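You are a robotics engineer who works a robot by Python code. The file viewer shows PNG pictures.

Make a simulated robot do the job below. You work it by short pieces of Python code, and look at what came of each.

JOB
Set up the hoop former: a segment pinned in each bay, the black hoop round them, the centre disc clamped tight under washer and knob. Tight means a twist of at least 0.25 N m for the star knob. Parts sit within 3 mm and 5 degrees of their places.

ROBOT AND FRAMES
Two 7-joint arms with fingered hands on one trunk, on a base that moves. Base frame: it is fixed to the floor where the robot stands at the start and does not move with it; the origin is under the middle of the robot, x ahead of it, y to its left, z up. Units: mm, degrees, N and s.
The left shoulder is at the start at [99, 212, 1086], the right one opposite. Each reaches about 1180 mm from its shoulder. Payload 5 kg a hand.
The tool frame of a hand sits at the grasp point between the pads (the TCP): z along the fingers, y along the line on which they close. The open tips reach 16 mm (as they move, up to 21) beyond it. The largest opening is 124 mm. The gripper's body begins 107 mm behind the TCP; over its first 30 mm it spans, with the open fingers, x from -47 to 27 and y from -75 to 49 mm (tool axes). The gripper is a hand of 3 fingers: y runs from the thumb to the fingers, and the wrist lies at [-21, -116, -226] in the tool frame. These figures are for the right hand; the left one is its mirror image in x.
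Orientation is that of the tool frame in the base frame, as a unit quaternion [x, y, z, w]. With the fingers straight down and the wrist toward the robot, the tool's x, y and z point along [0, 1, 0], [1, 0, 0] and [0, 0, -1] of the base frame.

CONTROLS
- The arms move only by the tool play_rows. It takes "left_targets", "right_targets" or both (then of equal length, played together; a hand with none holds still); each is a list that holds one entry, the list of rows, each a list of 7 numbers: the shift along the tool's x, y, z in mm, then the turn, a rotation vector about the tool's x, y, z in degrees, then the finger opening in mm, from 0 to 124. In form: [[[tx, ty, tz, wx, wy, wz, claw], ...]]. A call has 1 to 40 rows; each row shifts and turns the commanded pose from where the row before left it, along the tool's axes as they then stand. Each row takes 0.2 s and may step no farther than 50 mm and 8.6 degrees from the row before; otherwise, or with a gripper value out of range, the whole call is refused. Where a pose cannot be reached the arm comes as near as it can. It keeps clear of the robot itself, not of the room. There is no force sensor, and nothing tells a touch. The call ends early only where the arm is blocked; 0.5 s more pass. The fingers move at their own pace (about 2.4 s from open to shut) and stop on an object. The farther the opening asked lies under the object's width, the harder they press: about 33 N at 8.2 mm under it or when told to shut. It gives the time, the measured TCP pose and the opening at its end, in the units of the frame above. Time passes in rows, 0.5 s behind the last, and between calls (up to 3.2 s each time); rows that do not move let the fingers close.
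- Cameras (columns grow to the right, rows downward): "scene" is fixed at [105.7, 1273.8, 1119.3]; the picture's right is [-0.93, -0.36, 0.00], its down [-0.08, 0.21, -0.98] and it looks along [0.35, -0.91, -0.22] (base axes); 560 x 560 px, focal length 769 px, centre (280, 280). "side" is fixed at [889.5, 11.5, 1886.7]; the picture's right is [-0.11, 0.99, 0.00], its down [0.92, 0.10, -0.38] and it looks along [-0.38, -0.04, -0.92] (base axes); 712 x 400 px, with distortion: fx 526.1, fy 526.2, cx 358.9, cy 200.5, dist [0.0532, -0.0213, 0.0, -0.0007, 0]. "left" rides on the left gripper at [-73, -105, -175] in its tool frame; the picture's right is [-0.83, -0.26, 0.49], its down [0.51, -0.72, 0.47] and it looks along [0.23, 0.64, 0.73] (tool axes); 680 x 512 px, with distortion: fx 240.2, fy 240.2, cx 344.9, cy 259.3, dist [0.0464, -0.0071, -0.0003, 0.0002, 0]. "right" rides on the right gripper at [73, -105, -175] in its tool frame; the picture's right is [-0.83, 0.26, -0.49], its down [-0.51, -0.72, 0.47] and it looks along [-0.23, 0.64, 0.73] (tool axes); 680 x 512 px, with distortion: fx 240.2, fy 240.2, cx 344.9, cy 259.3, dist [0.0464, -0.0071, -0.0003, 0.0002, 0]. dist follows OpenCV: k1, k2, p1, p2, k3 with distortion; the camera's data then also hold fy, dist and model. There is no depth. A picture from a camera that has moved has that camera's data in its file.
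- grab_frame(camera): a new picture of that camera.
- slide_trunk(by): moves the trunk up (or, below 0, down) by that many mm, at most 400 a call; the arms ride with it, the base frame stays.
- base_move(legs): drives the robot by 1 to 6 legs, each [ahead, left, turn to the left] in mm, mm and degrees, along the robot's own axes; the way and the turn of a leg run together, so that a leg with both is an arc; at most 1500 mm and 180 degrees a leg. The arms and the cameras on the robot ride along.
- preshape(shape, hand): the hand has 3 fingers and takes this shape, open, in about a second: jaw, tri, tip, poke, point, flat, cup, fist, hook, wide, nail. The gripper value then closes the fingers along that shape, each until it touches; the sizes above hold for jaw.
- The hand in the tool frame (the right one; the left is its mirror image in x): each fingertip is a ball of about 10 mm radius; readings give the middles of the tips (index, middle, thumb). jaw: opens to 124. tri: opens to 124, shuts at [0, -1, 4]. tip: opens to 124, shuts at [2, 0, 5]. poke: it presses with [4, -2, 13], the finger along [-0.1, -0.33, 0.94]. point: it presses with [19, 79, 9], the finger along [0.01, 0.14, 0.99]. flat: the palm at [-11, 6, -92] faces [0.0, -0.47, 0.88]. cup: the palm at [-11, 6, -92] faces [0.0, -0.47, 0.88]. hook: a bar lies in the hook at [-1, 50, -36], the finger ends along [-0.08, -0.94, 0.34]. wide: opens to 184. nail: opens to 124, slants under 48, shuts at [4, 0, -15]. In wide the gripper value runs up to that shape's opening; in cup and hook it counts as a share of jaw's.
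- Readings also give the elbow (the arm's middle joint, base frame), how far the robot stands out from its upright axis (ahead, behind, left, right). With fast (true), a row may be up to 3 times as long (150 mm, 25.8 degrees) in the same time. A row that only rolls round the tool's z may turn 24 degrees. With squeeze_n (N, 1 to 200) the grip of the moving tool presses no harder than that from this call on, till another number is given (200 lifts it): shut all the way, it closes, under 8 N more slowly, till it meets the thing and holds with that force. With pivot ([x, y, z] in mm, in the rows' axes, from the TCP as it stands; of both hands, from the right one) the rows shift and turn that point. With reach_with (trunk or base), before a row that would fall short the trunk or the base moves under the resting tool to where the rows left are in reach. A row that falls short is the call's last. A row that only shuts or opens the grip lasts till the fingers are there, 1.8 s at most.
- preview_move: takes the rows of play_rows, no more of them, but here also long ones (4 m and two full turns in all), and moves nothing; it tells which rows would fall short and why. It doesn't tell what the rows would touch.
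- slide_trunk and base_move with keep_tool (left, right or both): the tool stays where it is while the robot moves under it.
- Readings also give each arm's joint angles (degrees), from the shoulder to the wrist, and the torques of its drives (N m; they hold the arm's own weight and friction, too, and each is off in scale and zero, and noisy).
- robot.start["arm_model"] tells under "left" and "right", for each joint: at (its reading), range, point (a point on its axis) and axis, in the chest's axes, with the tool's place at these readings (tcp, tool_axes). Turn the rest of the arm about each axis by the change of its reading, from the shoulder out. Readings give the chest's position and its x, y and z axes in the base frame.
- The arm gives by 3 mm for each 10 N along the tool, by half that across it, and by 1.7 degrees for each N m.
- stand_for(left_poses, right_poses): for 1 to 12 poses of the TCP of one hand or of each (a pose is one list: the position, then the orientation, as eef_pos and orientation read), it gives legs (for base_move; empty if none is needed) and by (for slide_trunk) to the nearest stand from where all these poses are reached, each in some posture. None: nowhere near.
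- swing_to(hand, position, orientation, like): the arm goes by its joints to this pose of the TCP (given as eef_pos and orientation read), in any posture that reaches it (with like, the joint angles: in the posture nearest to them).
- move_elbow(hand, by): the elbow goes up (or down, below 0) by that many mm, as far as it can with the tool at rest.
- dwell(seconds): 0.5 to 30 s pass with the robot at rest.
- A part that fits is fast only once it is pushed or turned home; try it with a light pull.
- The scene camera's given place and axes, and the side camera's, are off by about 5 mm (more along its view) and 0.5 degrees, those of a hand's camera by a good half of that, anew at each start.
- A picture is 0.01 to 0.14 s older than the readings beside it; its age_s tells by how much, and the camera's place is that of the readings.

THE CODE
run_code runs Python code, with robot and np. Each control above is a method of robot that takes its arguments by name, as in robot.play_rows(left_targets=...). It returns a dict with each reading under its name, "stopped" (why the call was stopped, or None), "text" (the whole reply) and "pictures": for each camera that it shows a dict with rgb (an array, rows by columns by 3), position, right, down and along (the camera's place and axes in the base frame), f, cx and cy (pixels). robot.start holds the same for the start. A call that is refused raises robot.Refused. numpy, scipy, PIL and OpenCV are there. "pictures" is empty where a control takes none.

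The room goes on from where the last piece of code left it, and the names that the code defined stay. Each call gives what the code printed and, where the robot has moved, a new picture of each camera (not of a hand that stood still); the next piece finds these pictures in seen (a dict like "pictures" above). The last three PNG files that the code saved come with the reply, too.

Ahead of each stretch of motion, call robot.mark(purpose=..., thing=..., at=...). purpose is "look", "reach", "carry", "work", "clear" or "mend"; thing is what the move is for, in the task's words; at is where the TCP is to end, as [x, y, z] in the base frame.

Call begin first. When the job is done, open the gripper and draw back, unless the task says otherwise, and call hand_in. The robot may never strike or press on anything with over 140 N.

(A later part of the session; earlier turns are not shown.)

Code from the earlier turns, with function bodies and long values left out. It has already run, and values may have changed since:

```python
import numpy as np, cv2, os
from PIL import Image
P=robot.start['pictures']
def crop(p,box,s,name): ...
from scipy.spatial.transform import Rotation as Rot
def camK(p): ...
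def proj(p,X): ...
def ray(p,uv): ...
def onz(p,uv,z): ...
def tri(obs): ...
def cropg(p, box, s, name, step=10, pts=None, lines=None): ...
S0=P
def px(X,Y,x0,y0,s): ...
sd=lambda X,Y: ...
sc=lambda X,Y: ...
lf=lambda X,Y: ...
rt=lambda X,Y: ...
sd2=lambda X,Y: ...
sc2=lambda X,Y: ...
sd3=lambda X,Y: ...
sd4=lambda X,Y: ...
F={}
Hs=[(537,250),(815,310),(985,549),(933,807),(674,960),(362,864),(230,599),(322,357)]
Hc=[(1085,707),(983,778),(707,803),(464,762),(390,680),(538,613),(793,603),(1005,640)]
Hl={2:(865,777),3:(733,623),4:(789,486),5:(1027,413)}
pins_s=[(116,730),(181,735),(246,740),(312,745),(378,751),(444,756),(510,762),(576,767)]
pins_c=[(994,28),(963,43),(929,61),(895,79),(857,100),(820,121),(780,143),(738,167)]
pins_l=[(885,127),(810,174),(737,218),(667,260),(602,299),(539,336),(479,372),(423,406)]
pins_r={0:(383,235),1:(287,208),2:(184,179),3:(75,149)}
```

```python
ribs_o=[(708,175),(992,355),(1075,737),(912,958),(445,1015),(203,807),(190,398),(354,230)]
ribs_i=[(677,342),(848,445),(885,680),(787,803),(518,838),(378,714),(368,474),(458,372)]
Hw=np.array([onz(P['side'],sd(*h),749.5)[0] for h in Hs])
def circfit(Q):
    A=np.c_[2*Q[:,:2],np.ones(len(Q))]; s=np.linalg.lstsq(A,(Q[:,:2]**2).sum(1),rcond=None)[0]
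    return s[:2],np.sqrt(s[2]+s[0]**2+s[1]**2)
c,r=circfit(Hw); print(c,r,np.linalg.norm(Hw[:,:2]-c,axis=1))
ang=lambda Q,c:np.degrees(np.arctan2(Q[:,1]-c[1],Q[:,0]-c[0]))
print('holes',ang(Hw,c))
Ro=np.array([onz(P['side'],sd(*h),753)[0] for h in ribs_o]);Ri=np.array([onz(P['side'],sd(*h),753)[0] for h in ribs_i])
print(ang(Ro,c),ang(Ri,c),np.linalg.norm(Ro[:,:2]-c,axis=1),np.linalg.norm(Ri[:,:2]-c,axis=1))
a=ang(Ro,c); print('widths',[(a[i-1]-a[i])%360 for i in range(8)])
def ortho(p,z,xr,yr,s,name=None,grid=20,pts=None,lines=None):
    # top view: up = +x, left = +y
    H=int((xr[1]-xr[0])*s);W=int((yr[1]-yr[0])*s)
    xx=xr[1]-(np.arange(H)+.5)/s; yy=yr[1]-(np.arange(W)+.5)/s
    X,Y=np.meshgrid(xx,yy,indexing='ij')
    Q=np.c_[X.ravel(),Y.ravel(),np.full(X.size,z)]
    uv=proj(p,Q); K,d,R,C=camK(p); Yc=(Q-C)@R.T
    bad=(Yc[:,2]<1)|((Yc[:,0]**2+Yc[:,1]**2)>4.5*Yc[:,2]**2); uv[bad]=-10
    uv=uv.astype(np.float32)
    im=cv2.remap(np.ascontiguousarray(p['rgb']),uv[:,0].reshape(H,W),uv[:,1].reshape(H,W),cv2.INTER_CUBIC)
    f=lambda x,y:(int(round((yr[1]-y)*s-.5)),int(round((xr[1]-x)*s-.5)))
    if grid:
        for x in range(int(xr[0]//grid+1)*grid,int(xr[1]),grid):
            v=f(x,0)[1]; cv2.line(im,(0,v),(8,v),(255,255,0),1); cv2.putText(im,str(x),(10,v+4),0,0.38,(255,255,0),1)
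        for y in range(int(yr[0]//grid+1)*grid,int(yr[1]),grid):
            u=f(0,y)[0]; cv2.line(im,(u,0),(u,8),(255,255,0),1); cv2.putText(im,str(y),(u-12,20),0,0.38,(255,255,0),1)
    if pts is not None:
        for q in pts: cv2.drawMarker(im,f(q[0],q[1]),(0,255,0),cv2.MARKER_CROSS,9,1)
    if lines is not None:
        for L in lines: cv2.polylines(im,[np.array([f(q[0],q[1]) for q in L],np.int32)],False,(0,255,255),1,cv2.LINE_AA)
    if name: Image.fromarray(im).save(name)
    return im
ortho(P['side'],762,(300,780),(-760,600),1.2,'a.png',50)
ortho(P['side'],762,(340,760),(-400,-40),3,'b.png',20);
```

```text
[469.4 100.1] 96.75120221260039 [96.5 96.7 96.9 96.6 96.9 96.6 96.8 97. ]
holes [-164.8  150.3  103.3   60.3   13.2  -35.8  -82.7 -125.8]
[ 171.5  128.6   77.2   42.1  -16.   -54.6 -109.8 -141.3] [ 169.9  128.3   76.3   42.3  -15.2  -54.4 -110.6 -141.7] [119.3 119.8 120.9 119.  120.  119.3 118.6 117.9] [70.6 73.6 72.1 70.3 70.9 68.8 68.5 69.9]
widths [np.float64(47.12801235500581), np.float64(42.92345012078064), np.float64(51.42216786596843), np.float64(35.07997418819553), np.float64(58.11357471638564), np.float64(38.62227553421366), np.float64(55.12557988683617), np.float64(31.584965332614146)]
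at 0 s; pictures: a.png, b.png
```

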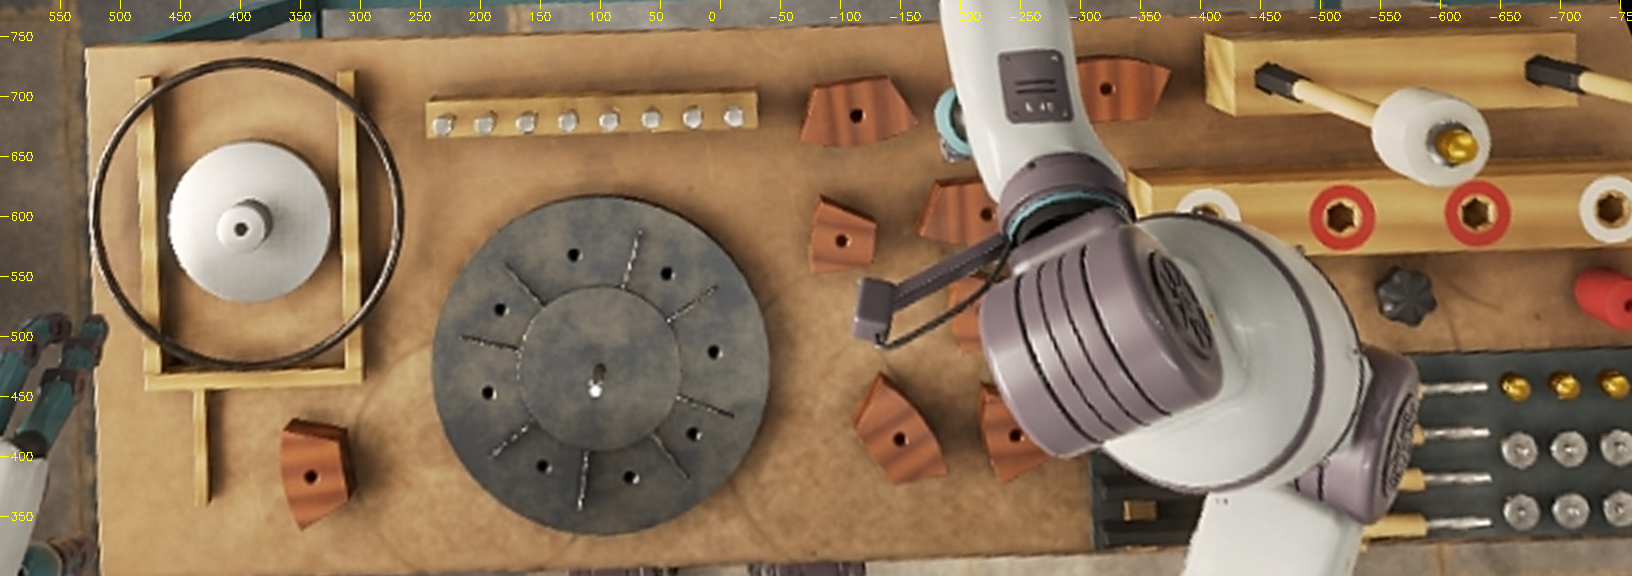

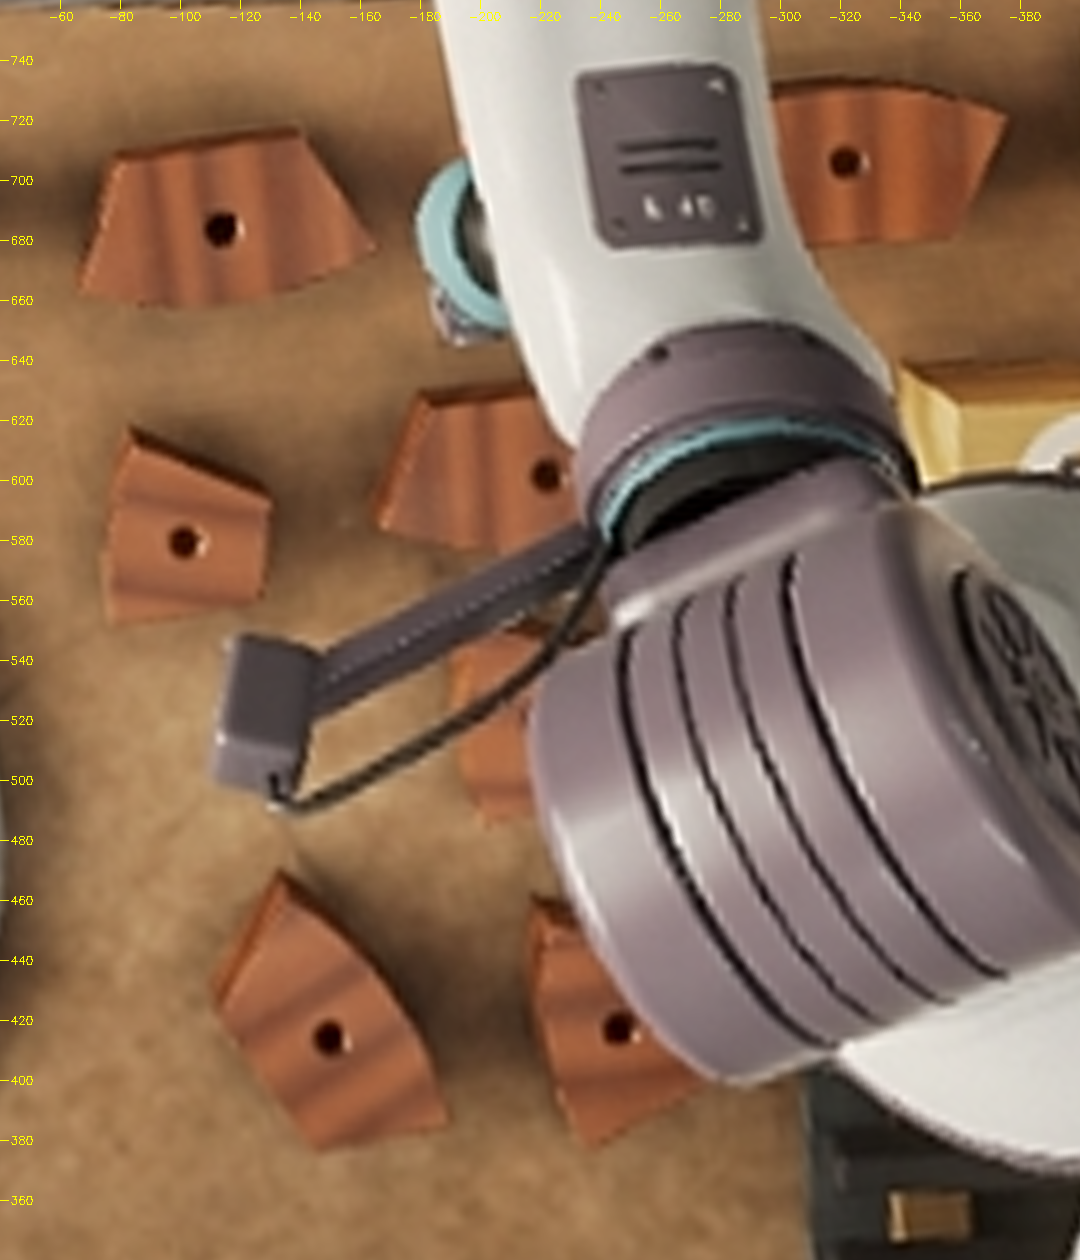

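```python
AM=robot.start['arm_model']
def chest(st):
    A=np.array(st['chest axes'],float).T; u,s,vt=np.linalg.svd(A)
    return u@vt,np.array(st['chest position'],float)
def rodr(a,t):
    K=np.array([[0,-a[2],a[1]],[a[2],0,-a[0]],[-a[1],a[0],0]]); return np.eye(3)+np.sin(t)*K+(1-np.cos(t))*K@K
def fk(h,q,ch,jac=False):
    m=AM[h]; R=np.eye(3); t=np.zeros(3); pts=[];axs=[]
    for i in range(7):
        a=np.array(m['axis'][i]);a=a/np.linalg.norm(a); p=np.array(m['point'][i])
        pts.append(R@p+t);axs.append(R@a)
        Ri=rodr(a,np.radians(q[i]-m['at'][i])); t=t+R@(p-Ri@p); R=R@Ri
    Rc,tc=ch
    pos=Rc@(R@np.array(m['tcp'])+t)+tc; Rt=Rc@R@np.array(m['tool_axes']).T
    pts=np.array(pts)@Rc.T+tc; axs=np.array(axs)@Rc.T
    if jac:
        J=np.r_[np.cross(axs,pos-pts).T,axs.T*200]*np.pi/180
        return pos,Rt,pts,J
    return pos,Rt,pts
def Rdown(psi,pitch=0,roll=0):
    R0=np.array([[0,1,0],[1,0,0],[0,0,-1.]]).T
    return Rot.from_euler('z',psi,degrees=True).as_matrix()@R0@Rot.from_euler('xy',[pitch,roll],degrees=True).as_matrix()
def ik(h,pos,Rt,q0,ch,n=80,margin=2):
    lo,hi=np.array(AM[h]['range']).T; lo=lo+margin;hi=hi-margin; q=np.clip(np.array(q0,float),lo,hi)
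    for i in range(n):
        p,R,pts,J=fk(h,q,ch,True)
        e=np.r_[pos-p,Rot.from_matrix(Rt@R.T).as_rotvec()*200]
        if np.linalg.norm(e)<0.3: return q,True
        free=np.ones(7,bool)
        for k in range(3):
            Jf=J*free; dq=Jf.T@np.linalg.solve(Jf@Jf.T+0.05*np.eye(6),e)
            bad=((q<=lo+1e-6)&(dq<0))|((q>=hi-1e-6)&(dq>0))
            if not bad.any(): break
            free&=~bad
        dq*=min(1,15/max(1e-9,np.abs(dq).max())); q=np.clip(q+dq,lo,hi)
    return q,False
ST=robot.start; ch=chest(ST)
for h in ('left','right'):
    p,R,pts=fk(h,ST[h+'_joint angles'],ch); print(h,p,pts)
def sweep(h,pos,ch,psi0):
    q,ok=ik(h,np.array(pos,float),Rdown(psi0),AM[h]['at'],ch,200)
    out=[]
    for sg in (-1,1):
        qq=q.copy();ps=psi0
        while abs(ps-psi0)<360:
            q2,ok=ik(h,np.array(pos,float),Rdown(ps+sg*10),qq,ch)
            if not ok: break
            qq=q2;ps+=sg*10
        out.append((ps,qq.round(),fk(h,qq,ch)[2][3].round()))
    return out
for h,pos in [('right',(470,100,770)),('right',(600,-220,755)),('right',(420,-200,755)),('left',(470,100,770)),('left',(600,-150,755)),('left',(384,342,755))]:
    print(h,pos,sweep(h,pos,ch,0))
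```

```text
left [513.1 422.4 999.5] [[  98.1  127.8 1085.8]
 [  98.1  211.6 1085.8]
 [  98.3  348.2 1041.4]
 [ 128.2  672.9  957.2]
 [ 229.   618.4 1047.4]
 [ 397.   443.9 1224.9]
 [ 430.2  443.9 1181. ]]
right [ 790.3 -147.3 1048.7] [[  98.1 -128.1 1085.8]
 [  98.1 -211.8 1085.8]
 [ 215.6 -277.9 1036.3]
 [ 509.4 -415.   945.5]
 [ 585.3 -343.6 1047.4]
 [ 674.7 -168.4 1274.2]
 [ 707.7 -168.4 1230.3]]
right (470, 100, 770) [(-40, array([ 128.,    5., -104.,  128.,   72., -113.,  163.]), array([ 578., -219., 1096.])), (280, array([ 129.,    2., -104.,  117.,   96., -112., -164.]), array([ 577., -194., 1101.]))]
right (600, -220, 755) [(-90, array([ 128.,   44., -106.,  123.,   76., -113.,  169.]), array([ 466., -519., 1087.])), (240, array([ 128.,   42., -105.,  114.,   93., -113., -167.]), array([ 476., -507., 1086.]))]
right (420, -200, 755) [(0, array([ 139.,   67., -121.,  142.,   62.,  -67.,   78.]), array([ 309., -642., 1114.])), (0, array([ 139.,   67., -121.,  142.,   62.,  -67.,   78.]), array([ 309., -642., 1114.]))]
left (470, 100, 770) [(0, array([  94.,   44.,  -70.,  142.,   46., -109.,   83.]), array([417., 517., 897.])), (0, array([  94.,   44.,  -70.,  142.,   46., -109.,   83.]), array([417., 517., 897.]))]
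left (600, -150, 755) [(0, array([-64., 145.,  84., 129.,  37., -71., 100.]), array([ 503.,  457., 1009.])), (0, array([-64., 145.,  84., 129.,  37., -71., 100.]), array([ 503.,  457., 1009.]))]
left (384, 342, 755) [(0, array([-14.,  58.,  42., 142.,  70., -67.,  24.]), array([-61., 632., 917.])), (0, array([-14.,  58.,  42., 142.,  70., -67.,  24.]), array([-61., 632., 917.]))]
at 0 s; pictures: none, as the robot has not moved
```

```python
def ikopt(h,pos,Rt,q0,ch,n=60):
    # IK with null-space push away from joint limits
    lo,hi=np.array(AM[h]['range']).T; q=np.clip(np.array(q0,float),lo+.5,hi-.5)
    for i in range(n):
        p,R,pts,J=fk(h,q,ch,True)
        e=np.r_[pos-p,Rot.from_matrix(Rt@R.T).as_rotvec()*200]
        m=np.minimum(q-lo,hi-q); W=np.clip(m/15,0.02,1)
        Jw=J*W; Jp=(W[:,None])*Jw.T@np.linalg.inv(Jw@Jw.T+0.02*np.eye(6))
        g=np.exp(-(q-lo)/15)-np.exp(-(hi-q)/15)
        nv=np.linalg.svd(J)[2][-1]
        dq=Jp@e+(nv*(nv@g)*12 if i<n-6 else 0)
        dq*=min(1,15/max(1e-9,np.abs(dq).max())); q=np.clip(q+dq,lo+.2,hi-.2)
    p,R,pts=fk(h,q,ch)
    err=np.linalg.norm(np.r_[pos-p,Rot.from_matrix(Rt@R.T).as_rotvec()*200])
    return q,(np.minimum(q-lo,hi-q).min() if err<1 else -1)
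import time
t0=time.time()
for dz in (0,140,280):
    chz=(ch[0],ch[1]+np.array([0,0,dz]))
    print('dz',dz, list(range(-150,241,30)))
    for h,pos in [('right',(470,100,770)),('right',(690,-220,755)),('right',(420,-200,755)),('left',(470,100,770)),('left',(600,-150,755)),('left',(384,342,755)),('left',(685,100,785))]:
        sg=1 if h=='right' else -1
        q,m=ikopt(h,np.array(pos,float),Rdown(sg*60),[90,30,-40,110,50,-100,20],chz,100)
        res={60:m}
        for rng in (range(30,-151,-30),range(90,241,30)):
            qq=q.copy()
            for ps in rng:
                qq,m=ikopt(h,np.array(pos,float),Rdown(sg*ps),qq,chz,30); res[ps]=m
        print(h,pos,[int(res[k]) for k in sorted(res)],q.round(),fk(h,q,chz)[2][3].round())
print(time.time()-t0)
```

```text
dz 0 [-150, -120, -90, -60, -30, 0, 30, 60, 90, 120, 150, 180, 210, 240]
right (470, 100, 770) [-1, -1, -1, -1, 12, 5, 3, 6, 13, 21, 29, 28, 21, 17] [101.  33. -80. 138.  48. -74.  42.] [ 481. -443.  913.]
right (690, -220, 755) [-1, -1, 11, 12, 15, 18, 23, 32, 38, 26, 18, 14, 10, -1] [ 80.  58. -45. 112.  81. -66. -18.] [ 309. -603.  905.]
right (420, -200, 755) [-1, -1, -1, -1, -1, -1, -1, -1, 2, 8, 12, 13, 10, 5] [ 55.  83. -36. 144.  77. -49.  -3.] [ 152. -683. 1016.]
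left (470, 100, 770) [-1, -1, -1, -1, -1, -1, -1, -1, 6, 14, 20, 22, 19, 16] [ 75.  60. -50. 144.  64. -68.  13.] [280. 614. 897.]
left (600, -150, 755) [-1, -1, 0, 8, 17, 18, 22, 26, 34, 44, 32, 22, 15, 11] [100.  26. -76. 118.  53. -69.  28.] [502. 393. 899.]
left (384, 342, 755) [-1, -1, -1, -1, -1, -1, -1, 0, 7, 11, 12, 10, 5, -1] [-13.  59.  43. 143.  90. -68. -33.] [-55. 634. 918.]
left (685, 100, 785) [-1, -1, 3, 14, 14, 18, 21, 28, 38, 31, 21, 15, 11, 1] [ 91.  49. -56. 116.  74. -68.  -3.] [384. 555. 911.]
dz 140 [-150, -120, -90, -60, -30, 0, 30, 60, 90, 120, 150, 180, 210, 240]
right (470, 100, 770) [-1, -1, -1, 0, 9, 4, 10, 13, 19, 28, 36, 31, 24, 19] [ 76.  33. -74. 130.  32. -71.  27.] [ 373. -441.  906.]
right (690, -220, 755) [-1, -1, 10, 4, 19, 26, 30, 38, 44, 31, 22, 18, 13, -1] [ 68.  53. -44. 105.  74. -58. -26.] [ 284. -579.  980.]
right (420, -200, 755) [-1, -1, 4, 0, -1, -1, -1, 4, 11, 16, 20, 20, 18, 13] [ 33.  72. -32. 140.  54. -46.  -4.] [ 118. -660. 1056.]
left (470, 100, 770) [-1, -1, -1, 9, 3, 0, 1, 6, 14, 21, 26, 26, 23, 20] [ 55.  56. -48. 137.  48. -61.   5.] [212. 595. 961.]
left (600, -150, 755) [-1, -1, -1, 9, 10, 15, 29, 32, 40, 43, 35, 25, 18, 14] [ 83.  25. -72. 111.  41. -65.  18.] [432. 381. 926.]
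left (384, 342, 755) [-1, -1, 0, -1, -1, -1, 2, 9, 15, 13, 20, 18, 13, 7] [ 13. 107. -31. 135.  68.  -5. -12.] [ 172.  676. 1323.]
left (685, 100, 785) [-1, -1, 2, 12, 9, 24, 27, 34, 43, 35, 25, 19, 16, 1] [ 77.  46. -53. 110.  65. -61. -10.] [345. 534. 970.]
dz 280 [-150, -120, -90, -60, -30, 0, 30, 60, 90, 120, 150, 180, 210, 240]
right (470, 100, 770) [-1, -1, -1, 7, 19, 25, 23, 26, 31, 39, 44, 32, 25, 20] [ 59.  31. -69. 118.  24. -60.  14.] [ 279. -427.  977.]
right (690, -220, 755) [-1, 3, 9, 16, 32, 38, 42, 50, 51, 36, 26, 22, 8, -1] [ 62.  47. -47.  93.  72. -50. -36.] [ 272. -544. 1067.]
right (420, -200, 755) [-1, 1, 11, 15, 12, 11, 13, 18, 24, 29, 32, 28, 24, 22] [ 33.  64. -43. 125.  47. -37. -11.] [ 111. -629. 1130.]
left (470, 100, 770) [-1, -1, 6, 17, 17, 14, 15, 20, 26, 33, 37, 29, 25, 22] [ 46.  51. -51. 124.  40. -49.  -4.] [ 175.  568. 1054.]
left (600, -150, 755) [-1, -1, -1, 6, 15, 30, 40, 44, 45, 40, 32, 25, 18, 9] [ 71.  22. -71.  99.  35. -55.   9.] [369. 360. 998.]
left (384, 342, 755) [-1, 6, 15, 11, 10, 12, 17, 23, 28, 31, 32, 24, 21, 12] [ 20.  82. -37. 121.  73. -17. -34.] [ 100.  682. 1271.]
left (685, 100, 785) [-1, -1, 5, 10, 22, 35, 38, 44, 54, 39, 28, 22, 16, -1] [ 68.  41. -54.  99.  60. -52. -19.] [ 315.  503. 1052.]
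6.297889947891235
at 0 s; pictures: none, as the robot has not moved
```

```python
LOG=[]
def upd(r):
    global ST
    ST=r; LOG.append(r)
    if r.get('stopped'): print('STOPPED:',r['stopped'])
    return r
def pose(h,st=None):
    st=st or ST
    return np.array(st[h+'_eef_pos'],float),Rot.from_quat(st[h+'_orientation']).as_matrix()
def ypr(R):
    y=R[:,1]; psi=np.degrees(np.arctan2(y[1],y[0])); e=Rot.from_matrix(Rdown(psi).T@R).as_rotvec(degrees=True)
    return np.array([psi,e[0],e[1]])
def show(h,st=None):
    st=st or ST; p,R=pose(h,st)
    print(h,'pos',p,'ypr',ypr(R).round(2).tolist(),'w',st[h+'_width'],'q',np.array(st[h+'_joint angles']).round(),'elb',np.array(st[h+'_elbow']).round(),'tips',st[h+'_fingertips'])
robot.mark(purpose="reach",thing="segments (stand tall over the bench)",at=[790,-148,1050])
r=upd(robot.slide_trunk(by=260,keep_tool='both'))
print(r['text'])
```

```text
t: 4.5
left_eef_pos: [513.3, 422.2, 998.9]
left_orientation: [0.707, 0.707, -0.001, -0.001]
left_width: 123.8
left_shape: jaw
left_fingertips: [[-7.7, 70.8, 3.4], [16.0, 71.2, 5.3], [0.8, -72.0, 1.9]]
left_joint angles: [5.1, 49.1, 14.6, 130.2, 44.3, -82.6, 21.4]
left_joint torques: [12.34, 23.42, 11.1, 9.71, -0.33, 1.08, -0.01]
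left_elbow: [17.8, 582.4, 1041.1]
right_eef_pos: [792.1, -147.3, 1049.2]
right_orientation: [0.708, 0.707, 0.0, -0.001]
right_width: 123.6
right_shape: jaw
right_fingertips: [[9.5, 71.1, 4.2], [-16.2, 72.6, 4.9], [1.1, -71.8, 1.7]]
right_joint angles: [64.7, 31.8, -43.2, 99.1, 32.6, -87.6, 41.2]
right_joint torques: [40.39, 6.03, 14.84, 11.19, -0.79, 0.66, 0.34]
right_elbow: [373.8, -446.5, 1105.1]
trunk travel left (down, up): [-535.0, 28.0]
robot x, y, heading: [-1.9, 3.8, 0.2]
stands out: [887.0, 260.0, 674.0, 539.0]
chest position: [10.4, 0.4, 1354.0]
chest axes: [[0.9712, 0.0, -0.2384], [0.0, 1.0, 0.0], [0.2384, 0.0, 0.9712]]
at 4 s; pictures: scene, side
```

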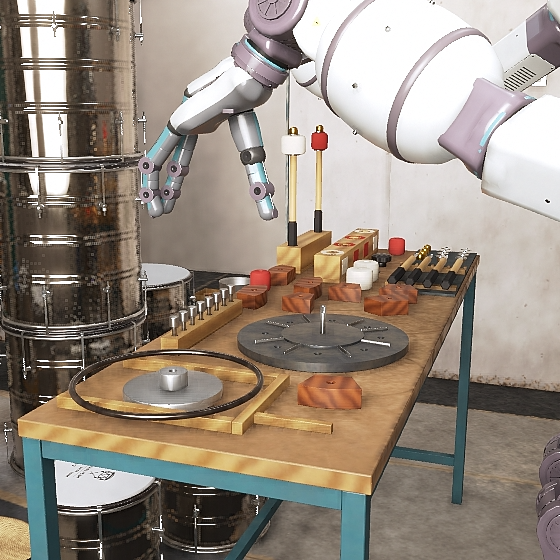

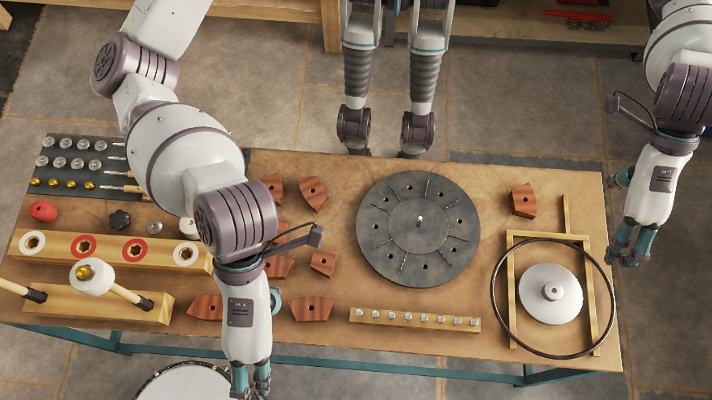

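```python
print(seen.keys())
def grab(c,n=1):
    ps=[robot.grab_frame(camera=c)['pictures'][c] for i in range(n)]
    p=dict(ps[-1]); p['rgb']=np.mean([q['rgb'].astype(float) for q in ps],0).round().astype(np.uint8); return p
r=robot.grab_frame(camera='side'); print(r.keys(), r['text'])
a=grab('side');b=grab('side'); print(np.abs(a['rgb'].astype(float)-b['rgb']).mean())
S1={c:grab(c,4) for c in ('side','scene','left','right')}
for c in ('left','right'): print({k:v for k,v in S1[c].items() if k!='rgb'})
cropg(S1['side'],(90,180,230,270),9,'a.png',10)
cropg(S1['scene'],(270,110,490,310),6,'b.png',10);
```

```text
dict_keys(['scene', 'right', 'left', 'side'])
dict_keys(['stopped', 'text', 'taken', 'pictures']) taken
0.7993890449438202
{'position': array([ 410.4,  351.1, 1174.2]), 'right': array([-0.3, -0.8, -0.5]), 'down': array([-0.7,  0.5, -0.5]), 'along': array([ 0.6,  0.2, -0.7]), 'f': 240.2, 'cx': 344.9, 'cy': 259.3, 'fy': 240.2, 'dist': array([ 0., -0., -0.,  0.,  0.]), 'model': 'radial', 'age_s': 0.028}
{'position': array([ 686.1,  -73.7, 1225.6]), 'right': array([ 0.3, -0.8,  0.5]), 'down': array([-0.7, -0.5, -0.5]), 'along': array([ 0.6, -0.2, -0.7]), 'f': 240.2, 'cx': 344.9, 'cy': 259.3, 'fy': 240.2, 'dist': array([ 0., -0., -0.,  0.,  0.]), 'model': 'radial', 'age_s': 0.045}
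at 4 s; pictures: a.png, b.png
```

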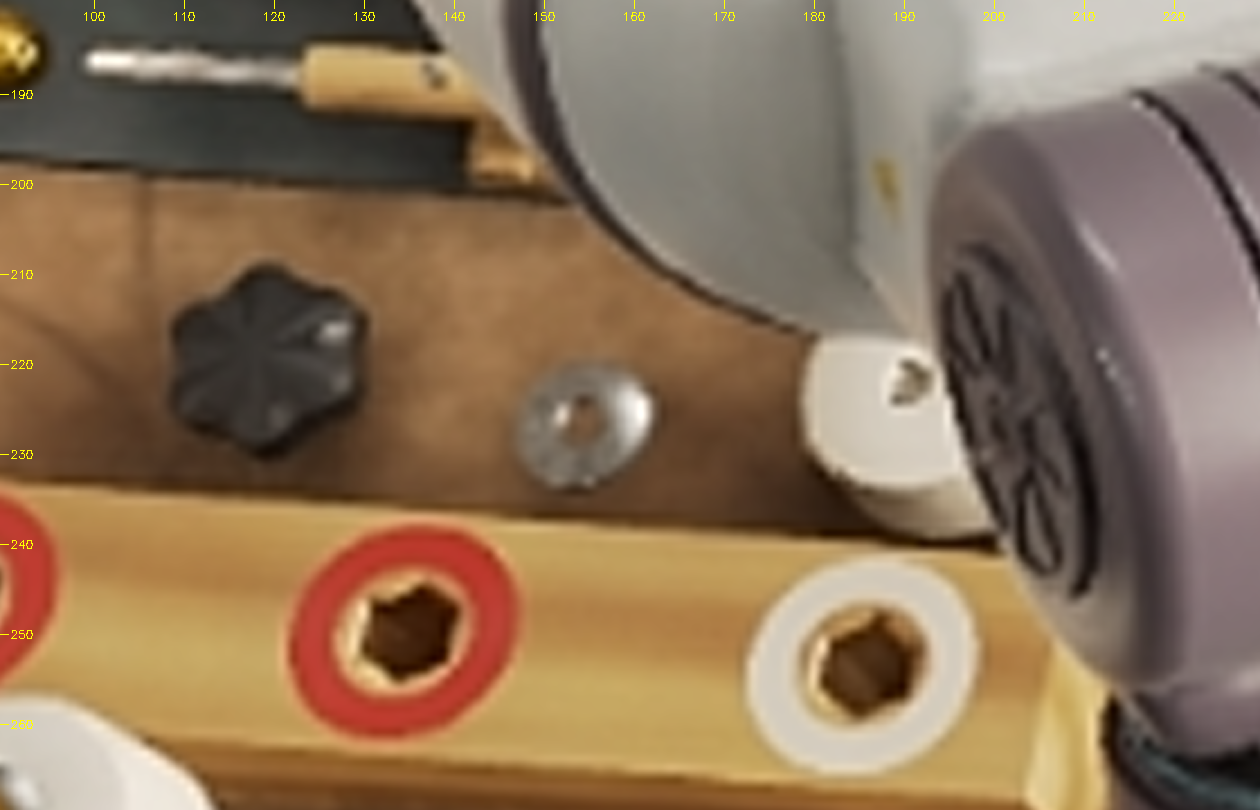

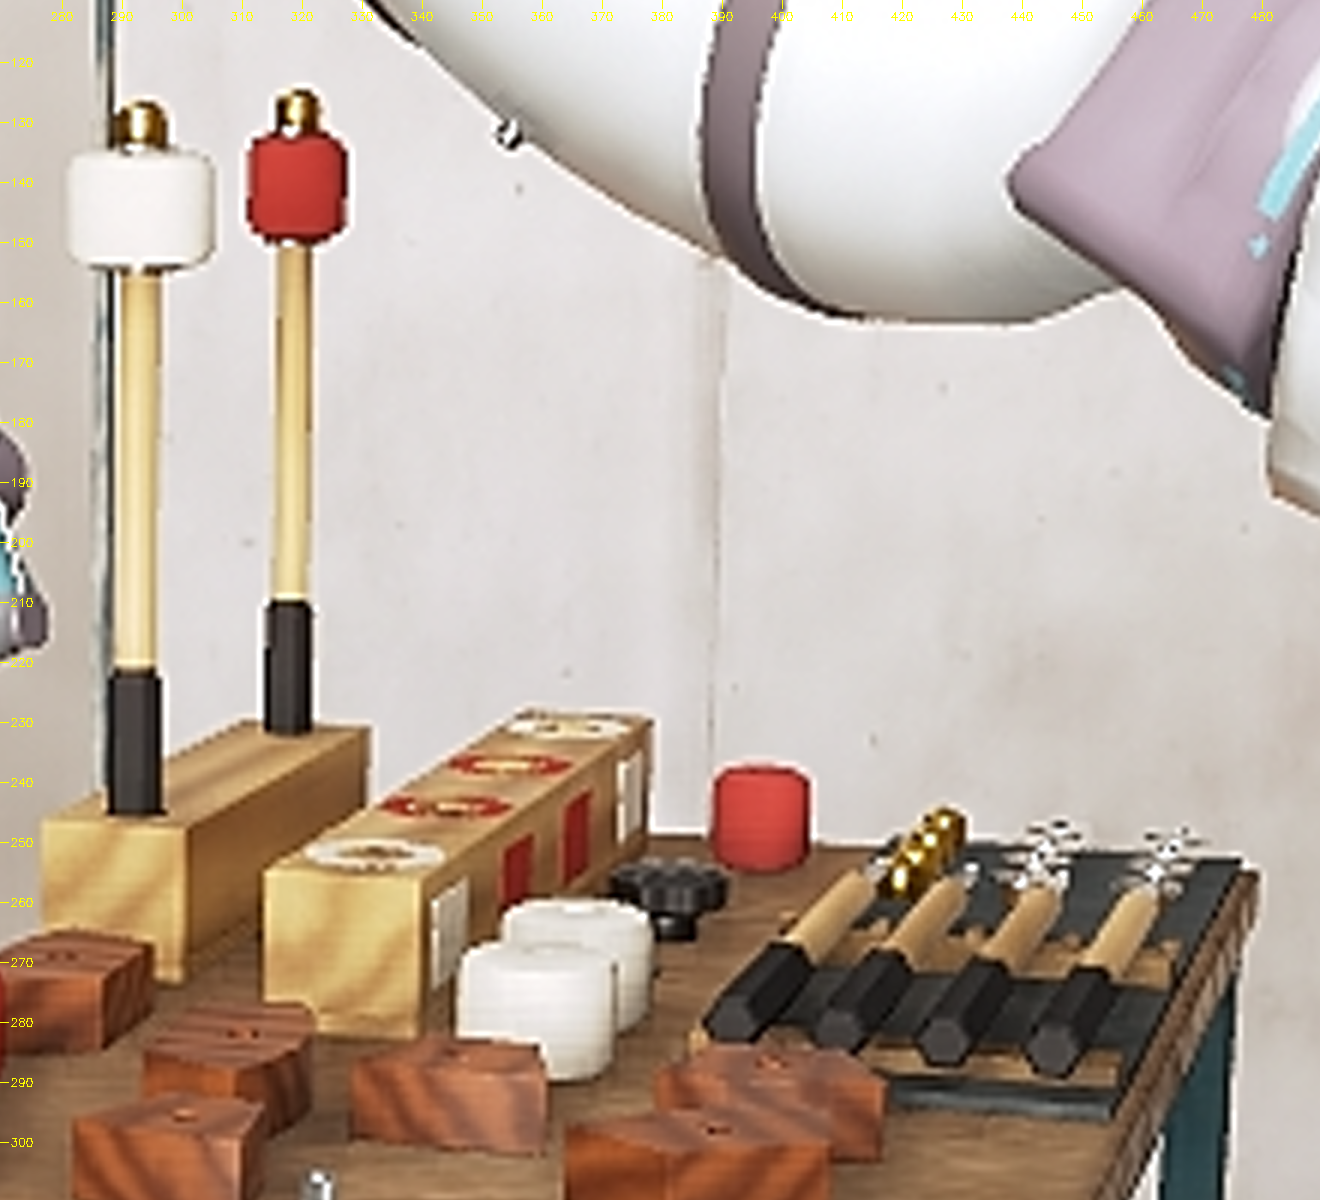

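```python
np.set_printoptions(precision=2,suppress=True,linewidth=170)
def gray(a): return cv2.cvtColor(a,cv2.COLOR_RGB2GRAY).astype(np.float32)
def reg(a,b,mode=cv2.MOTION_EUCLIDEAN):
    W=np.eye(2,3,dtype=np.float32); cc,W=cv2.findTransformECC(gray(a),gray(b),W,mode,(3,100,1e-6),None,5); return cc,W
for c,xr,yr in (('left',(350,720),(150,480)),('right',(660,740),(-350,100))):
    a=ortho(S0[c],745,xr,yr,1,None,0); b=ortho(S1[c],745,xr,yr,1,None,0)
    print(c,'given poses',reg(a,b))
    q=dict(S0[c]);q['rgb']=S1[c]['rgb']; b=ortho(q,745,xr,yr,1,None,0); print('same pose',reg(a,b))
    for S,st in ((S0,robot.start),(S1,ST)):
        p,R=pose(c,st); K,d,Rc,C=camK(S[c]); print(R.T@(C-p),(Rc@R).round(4).tolist(), fk(c,st[c+'_joint angles'],chest(st))[0],p)
print(ST['left_orientation'],ST['left_eef_pos'],ST['left_joint angles'])
print(onz(S1['side'],[px(583,424,90,180,9)],737),tri([(S1['side'],px(265,352,90,180,9)),(S1['scene'],px(668,868,270,110,6))]))
print(tri([(S1['side'],sd4(328,650)),(S1['scene'],px(140,108,270,110,6))]))
```

```text
left given poses (0.9909537642291206, array([[ 1.  , -0.  , -0.07],
       [ 0.  ,  1.  , -1.21]], dtype=float32))
same pose (0.9921598164452169, array([[ 1.  , -0.  ,  0.12],
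       [ 0.  ,  1.  , -0.67]], dtype=float32))
[ -73.15 -104.75 -174.26] [[-0.8309, -0.261, 0.4915], [0.5063, -0.7211, 0.473], [0.231, 0.6418, 0.7312]] [513.08 422.37 999.5 ] [ 513.3  423.5 1000.1]
[ -71.1  -103.4  -175.01] [[-0.8304, -0.2625, 0.4915], [0.5073, -0.7209, 0.4721], [0.2304, 0.6414, 0.7318]] [513.65 423.09 997.12] [513.3 422.2 998.9]
right given poses (0.9888444453794736, array([[ 1.  , -0.  ,  1.85],
       [ 0.  ,  1.  , -0.02]], dtype=float32))
same pose (0.9920027769504052, array([[ 1.  ,  0.  ,  0.24],
       [-0.  ,  1.  ,  0.1 ]], dtype=float32))
[  75.3  -105.15 -174.55] [[-0.8292, 0.2628, -0.4933], [-0.5087, -0.7205, 0.4713], [-0.2315, 0.6417, 0.7311]] [ 790.32 -147.31 1048.67] [ 790.3 -147.8 1049.7]
[  73.7  -106.35 -176.15] [[-0.8291, 0.2628, -0.4935], [-0.5084, -0.7216, 0.47], [-0.2326, 0.6406, 0.7318]] [ 791.56 -145.9  1047.35] [ 792.1 -147.3 1049.2]
[0.707, 0.707, -0.001, -0.001] [513.3, 422.2, 998.9] [5.1, 49.1, 14.6, 130.2, 44.3, -82.6, 21.4]
[[ 533.57 -500.52  737.  ]] (array([ 535.55, -569.35,  764.07]), [[0.4, 1.7], [1.4, -0.6]])
(array([ 724.77, -441.9 , 1072.71]), [[0.2, 1.1], [0.7, -0.3]])
at 4 s; pictures: none, as the robot has not moved
```

```python
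from scipy.interpolate import PchipInterpolator
CMD={h:(pose(h)[0],Rdown(0)) for h in ('left','right')}
PSI={'left':0.,'right':0.}
CLAW={'left':124.,'right':124.}
def mkpath(start,wps,vmax=42,wmax=8.0,n=None,ease=0.3):
    # start, wps: [x,y,z,psi,pitch,roll,claw]; smooth curve through them, eased at both ends
    W=np.array([start]+list(wps),float)
    d=np.maximum(np.linalg.norm(np.diff(W[:,:3],axis=0),axis=1)/vmax,np.linalg.norm(np.diff(W[:,3:6],axis=0),axis=1)/wmax)
    d=np.maximum(d,0.05); s=np.r_[0,np.cumsum(d)]
    f=PchipInterpolator(s,W,axis=0) if len(W)>2 else (lambda t:W[0]+(W[1]-W[0])*(np.asarray(t)[:,None]/s[-1]))
    ss=np.linspace(0,s[-1],400); Q=f(ss)
    dd=np.maximum(np.linalg.norm(np.diff(Q[:,:3],axis=0),axis=1)/vmax,np.linalg.norm(np.diff(Q[:,3:6],axis=0),axis=1)/wmax)+1e-6
    L=np.r_[0,np.cumsum(dd)]
    N=n or max(2,int(np.ceil(L[-1]+2)))
    v=np.ones(N); 
    if N>=4: v[0]=v[-1]=0.35; v[1]=min(v[1],0.75); v[-2]=min(v[-2],0.7)
    u=np.cumsum(v)/v.sum()*L[-1]
    return f(np.interp(u,L,ss))
def torows(start,Q):
    p=np.array(start[:3],float);R=Rdown(*start[3:6]);rows=[]
    for q in Q:
        R2=Rdown(*q[3:6]); rows.append([*(R.T@(q[:3]-p)),*Rot.from_matrix(R.T@R2).as_rotvec(degrees=True),float(np.clip(q[6],0,124))]); p=q[:3];R=R2
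    return [[round(float(x),3) for x in r] for r in rows]
CUR={h:np.r_[pose(h)[0],0,0,0,124.] for h in ('left','right')}
def prev(h,wps,start=None):
    st=CUR[h] if start is None else start
    Q=[];a=np.array(st,float)
    for w in wps:
        w=np.array(w,float); k=int(max(1,np.ceil(abs(w[3]-a[3])/90)))
        Q+= [a+(w-a)*(i+1)/k for i in range(k)]; a=w
    r=robot.preview_move(**{h+'_targets':[torows(st,np.array(Q))]}); return r
r=prev('right',[[604,-221,860,5,0,0,80],[604,-221,762,5,0,0,80],[604,-221,830,5,0,0,80],[565,123,830,193,0,0,80],[565,123,778,193,0,0,80],[683,-114,830,190,0,0,80],[683,-114,762,190,0,0,80],[449,196,830,103,0,0,80],[449,196,778,103,0,0,80]])
print(r)
r=prev('right',[[706,-322,860,0,0,0,80],[706,-322,762,0,0,0,80],[486,5,830,-83,0,0,80],[486,5,778,-83,0,0,80],[582,-100,830,-83,0,0,80],[582,-100,762,-83,0,0,80],[417,22,830,54,0,0,80],[417,22,778,54,0,0,80]])
print(r['text'])
r=prev('left',[[384,342,860,-83,0,0,80],[384,342,762,-83,0,0,80],[390,149,830,-30,0,0,80],[390,149,778,-30,0,0,80],[706,-322,860,0,0,0,80],[706,-322,762,0,0,0,80],[486,5,830,-83,0,0,80],[486,5,778,-83,0,0,80],[582,-100,830,-83,0,0,80],[582,-100,762,-83,0,0,80],[417,22,830,54,0,0,80],[417,22,778,54,0,0,80]])
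print(r['text'])
```

```text
{'stopped': None, 'text': 'every row is in reach\nright fingertips at the last pose, as now bent (base frame): [[423.0, 264.0, 774.0], [447.0, 270.0, 773.0], [464.0, 126.0, 776.0]]', 'every row is in reach': '', 'right fingertips at the last pose, as now bent (base frame)': [[423.0, 264.0, 774.0], [447.0, 270.0, 773.0], [464.0, 126.0, 776.0]], 'pictures': {}}
every row is in reach
right fingertips at the last pose, as now bent (base frame): [[450.0, 85.0, 774.0], [471.0, 71.0, 773.0], [374.0, -36.0, 776.0]]
left hand would fall short: row 5 (row 5: the arm would meet the other arm; short by 31.0 mm and 2.0 degrees; another posture of the arm reaches the last pose; with reach_with the robot looks for a place from which the rows are in reach)
left fingertips at the last pose, as now bent (base frame): [[466.0, 75.0, 775.0], [446.0, 89.0, 774.0], [375.0, -36.0, 777.0]]
at 4 s; pictures: scene, side
```

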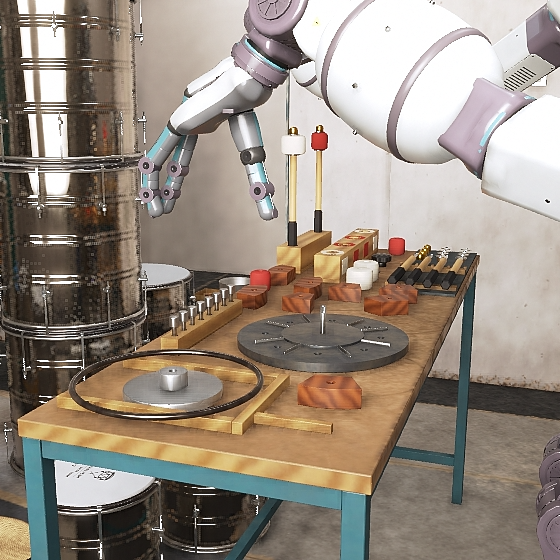

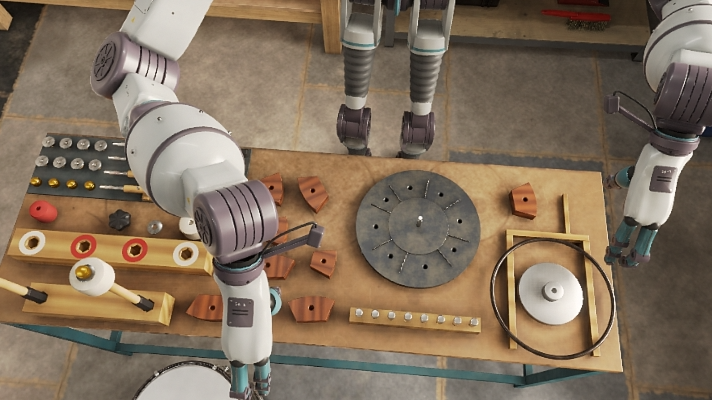

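```python
ortho(S1['side'],762,(320,450),(290,390),6,'a.png',10)
ortho(S1['left'],762,(320,450),(290,390),6,'b.png',10)
ortho(S1['right'],762,(640,760),(-390,-50),4,'c.png',20);
```

```text
at 4 s; pictures: a.png, b.png, c.png
```

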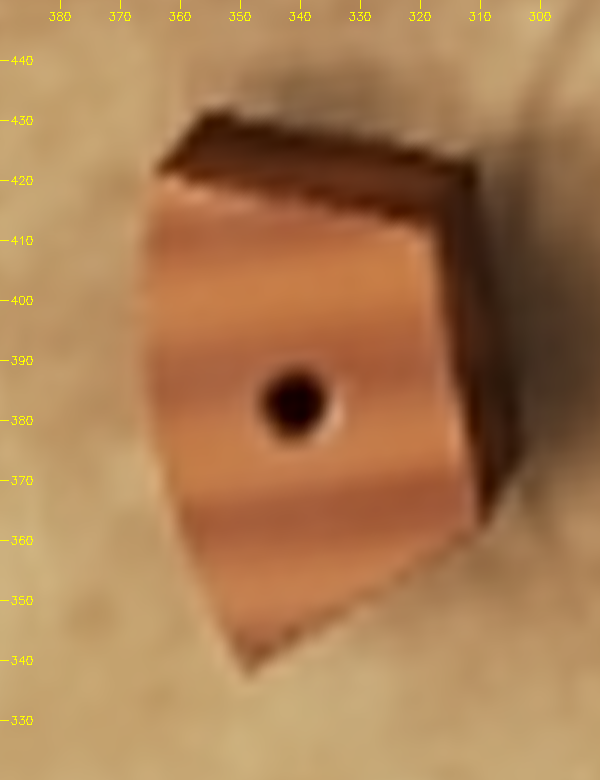

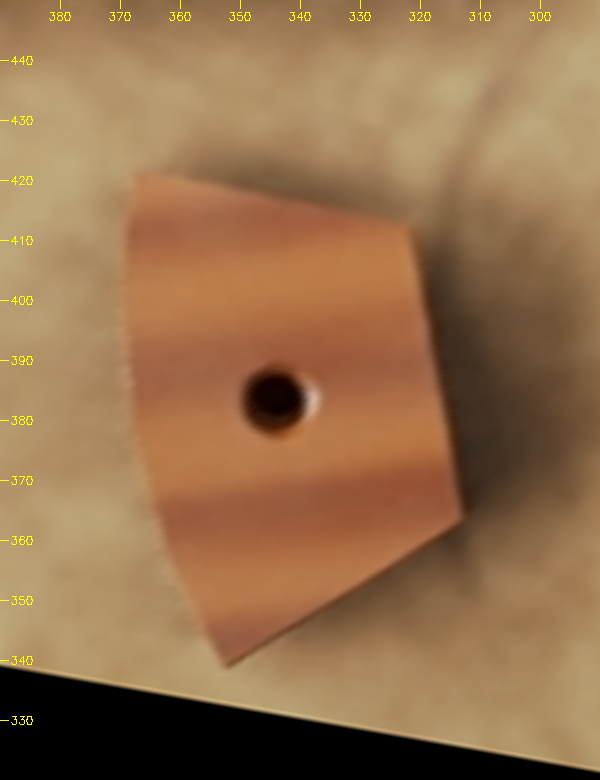

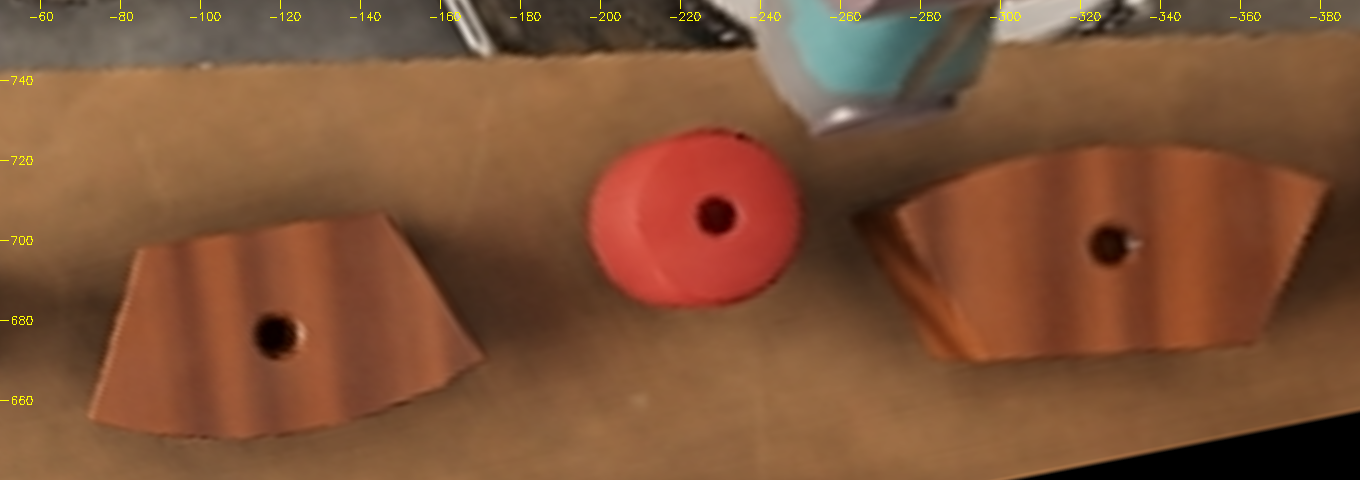

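```python
VIEWS=[]
def play(paths,**kw):
    # paths: {hand: array of absolute [x,y,z,psi,pitch,roll,claw]}
    N=max(len(q) for q in paths.values()); r=None
    paths={h:np.r_[q,np.repeat(q[-1:],N-len(q),0)] for h,q in paths.items()}
    for i in range(0,N,40):
        args={h+'_targets':[torows(CUR[h],q[i:i+40])] for h,q in paths.items()}
        r=upd(robot.play_rows(**args,**kw))
        for h,q in paths.items(): CUR[h]=q[i:i+40][-1].copy()
        if r.get('stopped'): print(r['text']); break
    for h in paths: show(h); print('   cmd',CUR[h],'meas-cmd',pose(h)[0]-CUR[h][:3])
    return r
def go(h,*wps,vmax=42,wmax=8.0,n=None,**kw):
    return play({h:mkpath(CUR[h],wps,vmax,wmax,n)},**kw)
def snap(c,tag,n=3):
    p=grab(c,n); p['cam']=c; p['tag']=tag
    if c in('left','right'): p['eef']=pose(c); p['cmd']=CUR[c].copy(); p['tips']=np.array(ST[c+'_fingertips']); p['fk']=fk(c,ST[c+'_joint angles'],chest(ST))[:2]
    V[tag]=p; return p
V={}
for c in S1:
    p=S1[c]; p['cam']=c; p['tag']=c+'0'; V[c+'0']=p
    if c in('left','right'): p['eef']=pose(c); p['cmd']=CUR[c].copy(); p['tips']=np.array(ST[c+'_fingertips']); p['fk']=fk(c,ST[c+'_joint angles'],chest(ST))[:2]
robot.mark(purpose="reach",thing="segment",at=[384,342,850])
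QL=mkpath(CUR['left'],[[384,342,850,-79.6,0,0,80]]); QR=mkpath(CUR['right'],[[603,-222,860,5,0,0,80]],n=len(QL))
r=play({'left':QL,'right':QR})
print(r['pictures'].keys())
for c in ('left','right','side'): snap(c,c+'1')
```

```text
left pos [384.3 343.6 850.9] ypr [-79.56, -0.15, 0.33] w 78.6 q [ -8.  56.   4. 121.  85. -71. -62.] elb [ -34.  607. 1089.] tips [[-8.2, 49.6, 5.3], [15.1, 49.8, 4.8], [-0.1, -51.1, 3.1]]
   cmd [384.  342.  850.  -79.6   0.    0.   80. ] meas-cmd [0.3 1.6 0.9]
right pos [ 601.3 -221.1  860. ] ypr [4.94, -0.23, -0.25] w 77.5 q [ 36.  51. -43. 119.  25. -70.  48.] elb [ 174. -569. 1063.] tips [[7.6, 46.7, 5.6], [-14.9, 50.0, 5.1], [-0.2, -48.7, 2.5]]
   cmd [ 603. -222.  860.    5.    0.    0.   80.] meas-cmd [-1.7  0.9  0. ]
dict_keys([])
at 7 s; pictures: scene, right, left, side
```

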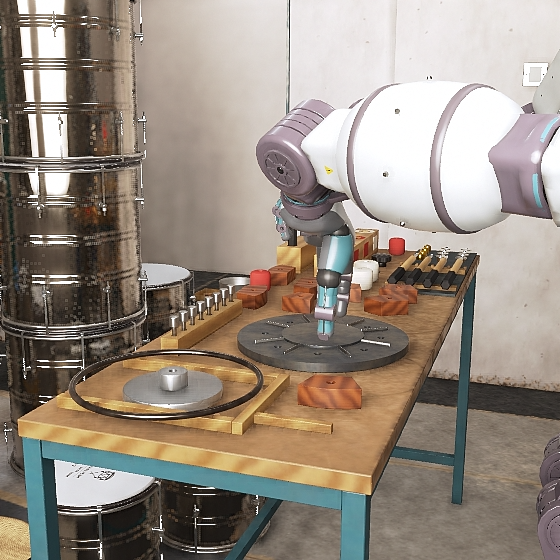

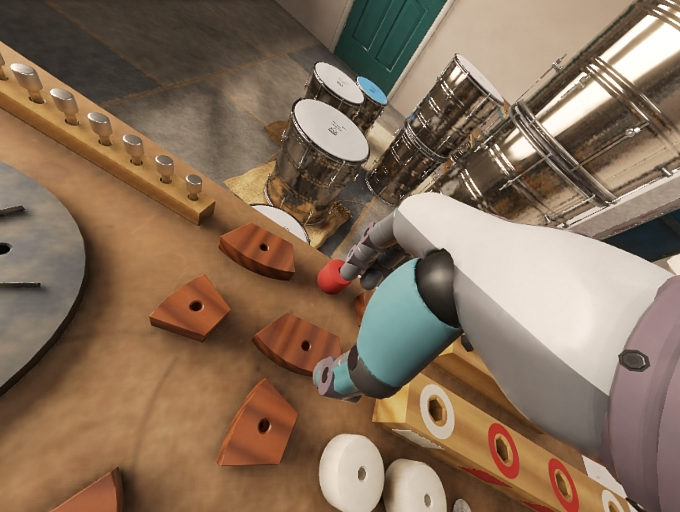

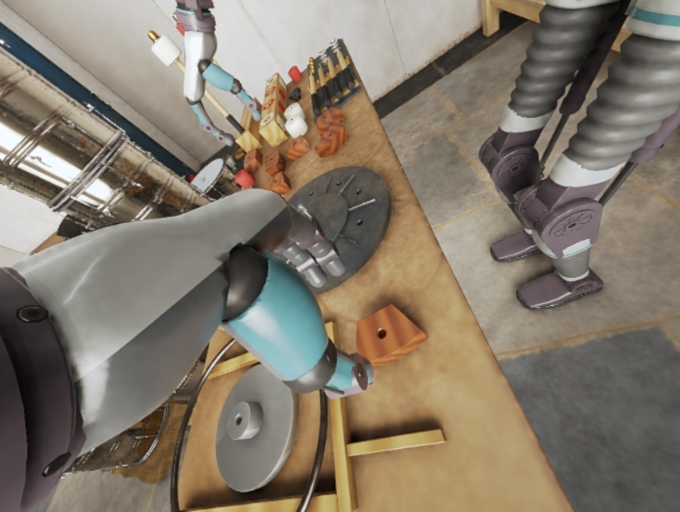

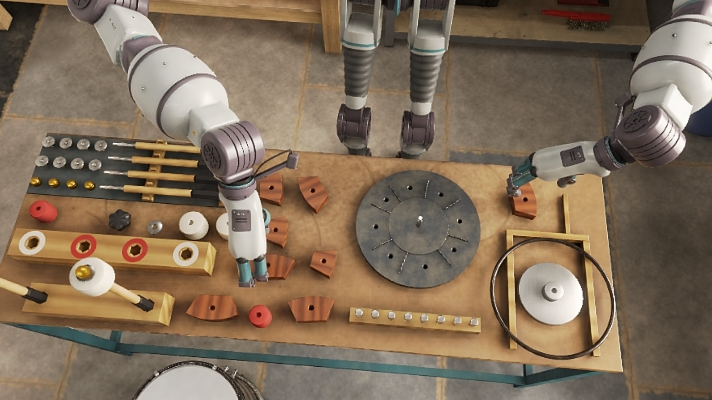

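```python
cropg(V['right1'],(0,40,380,512),2.6,'a.png',20)
cropg(V['left1'],(200,90,460,400),4,'b.png',20)
cropg(V['side1'],(170,160,350,340),6,'c.png',10);
```

```text
at 7 s; pictures: a.png, b.png, c.png
```

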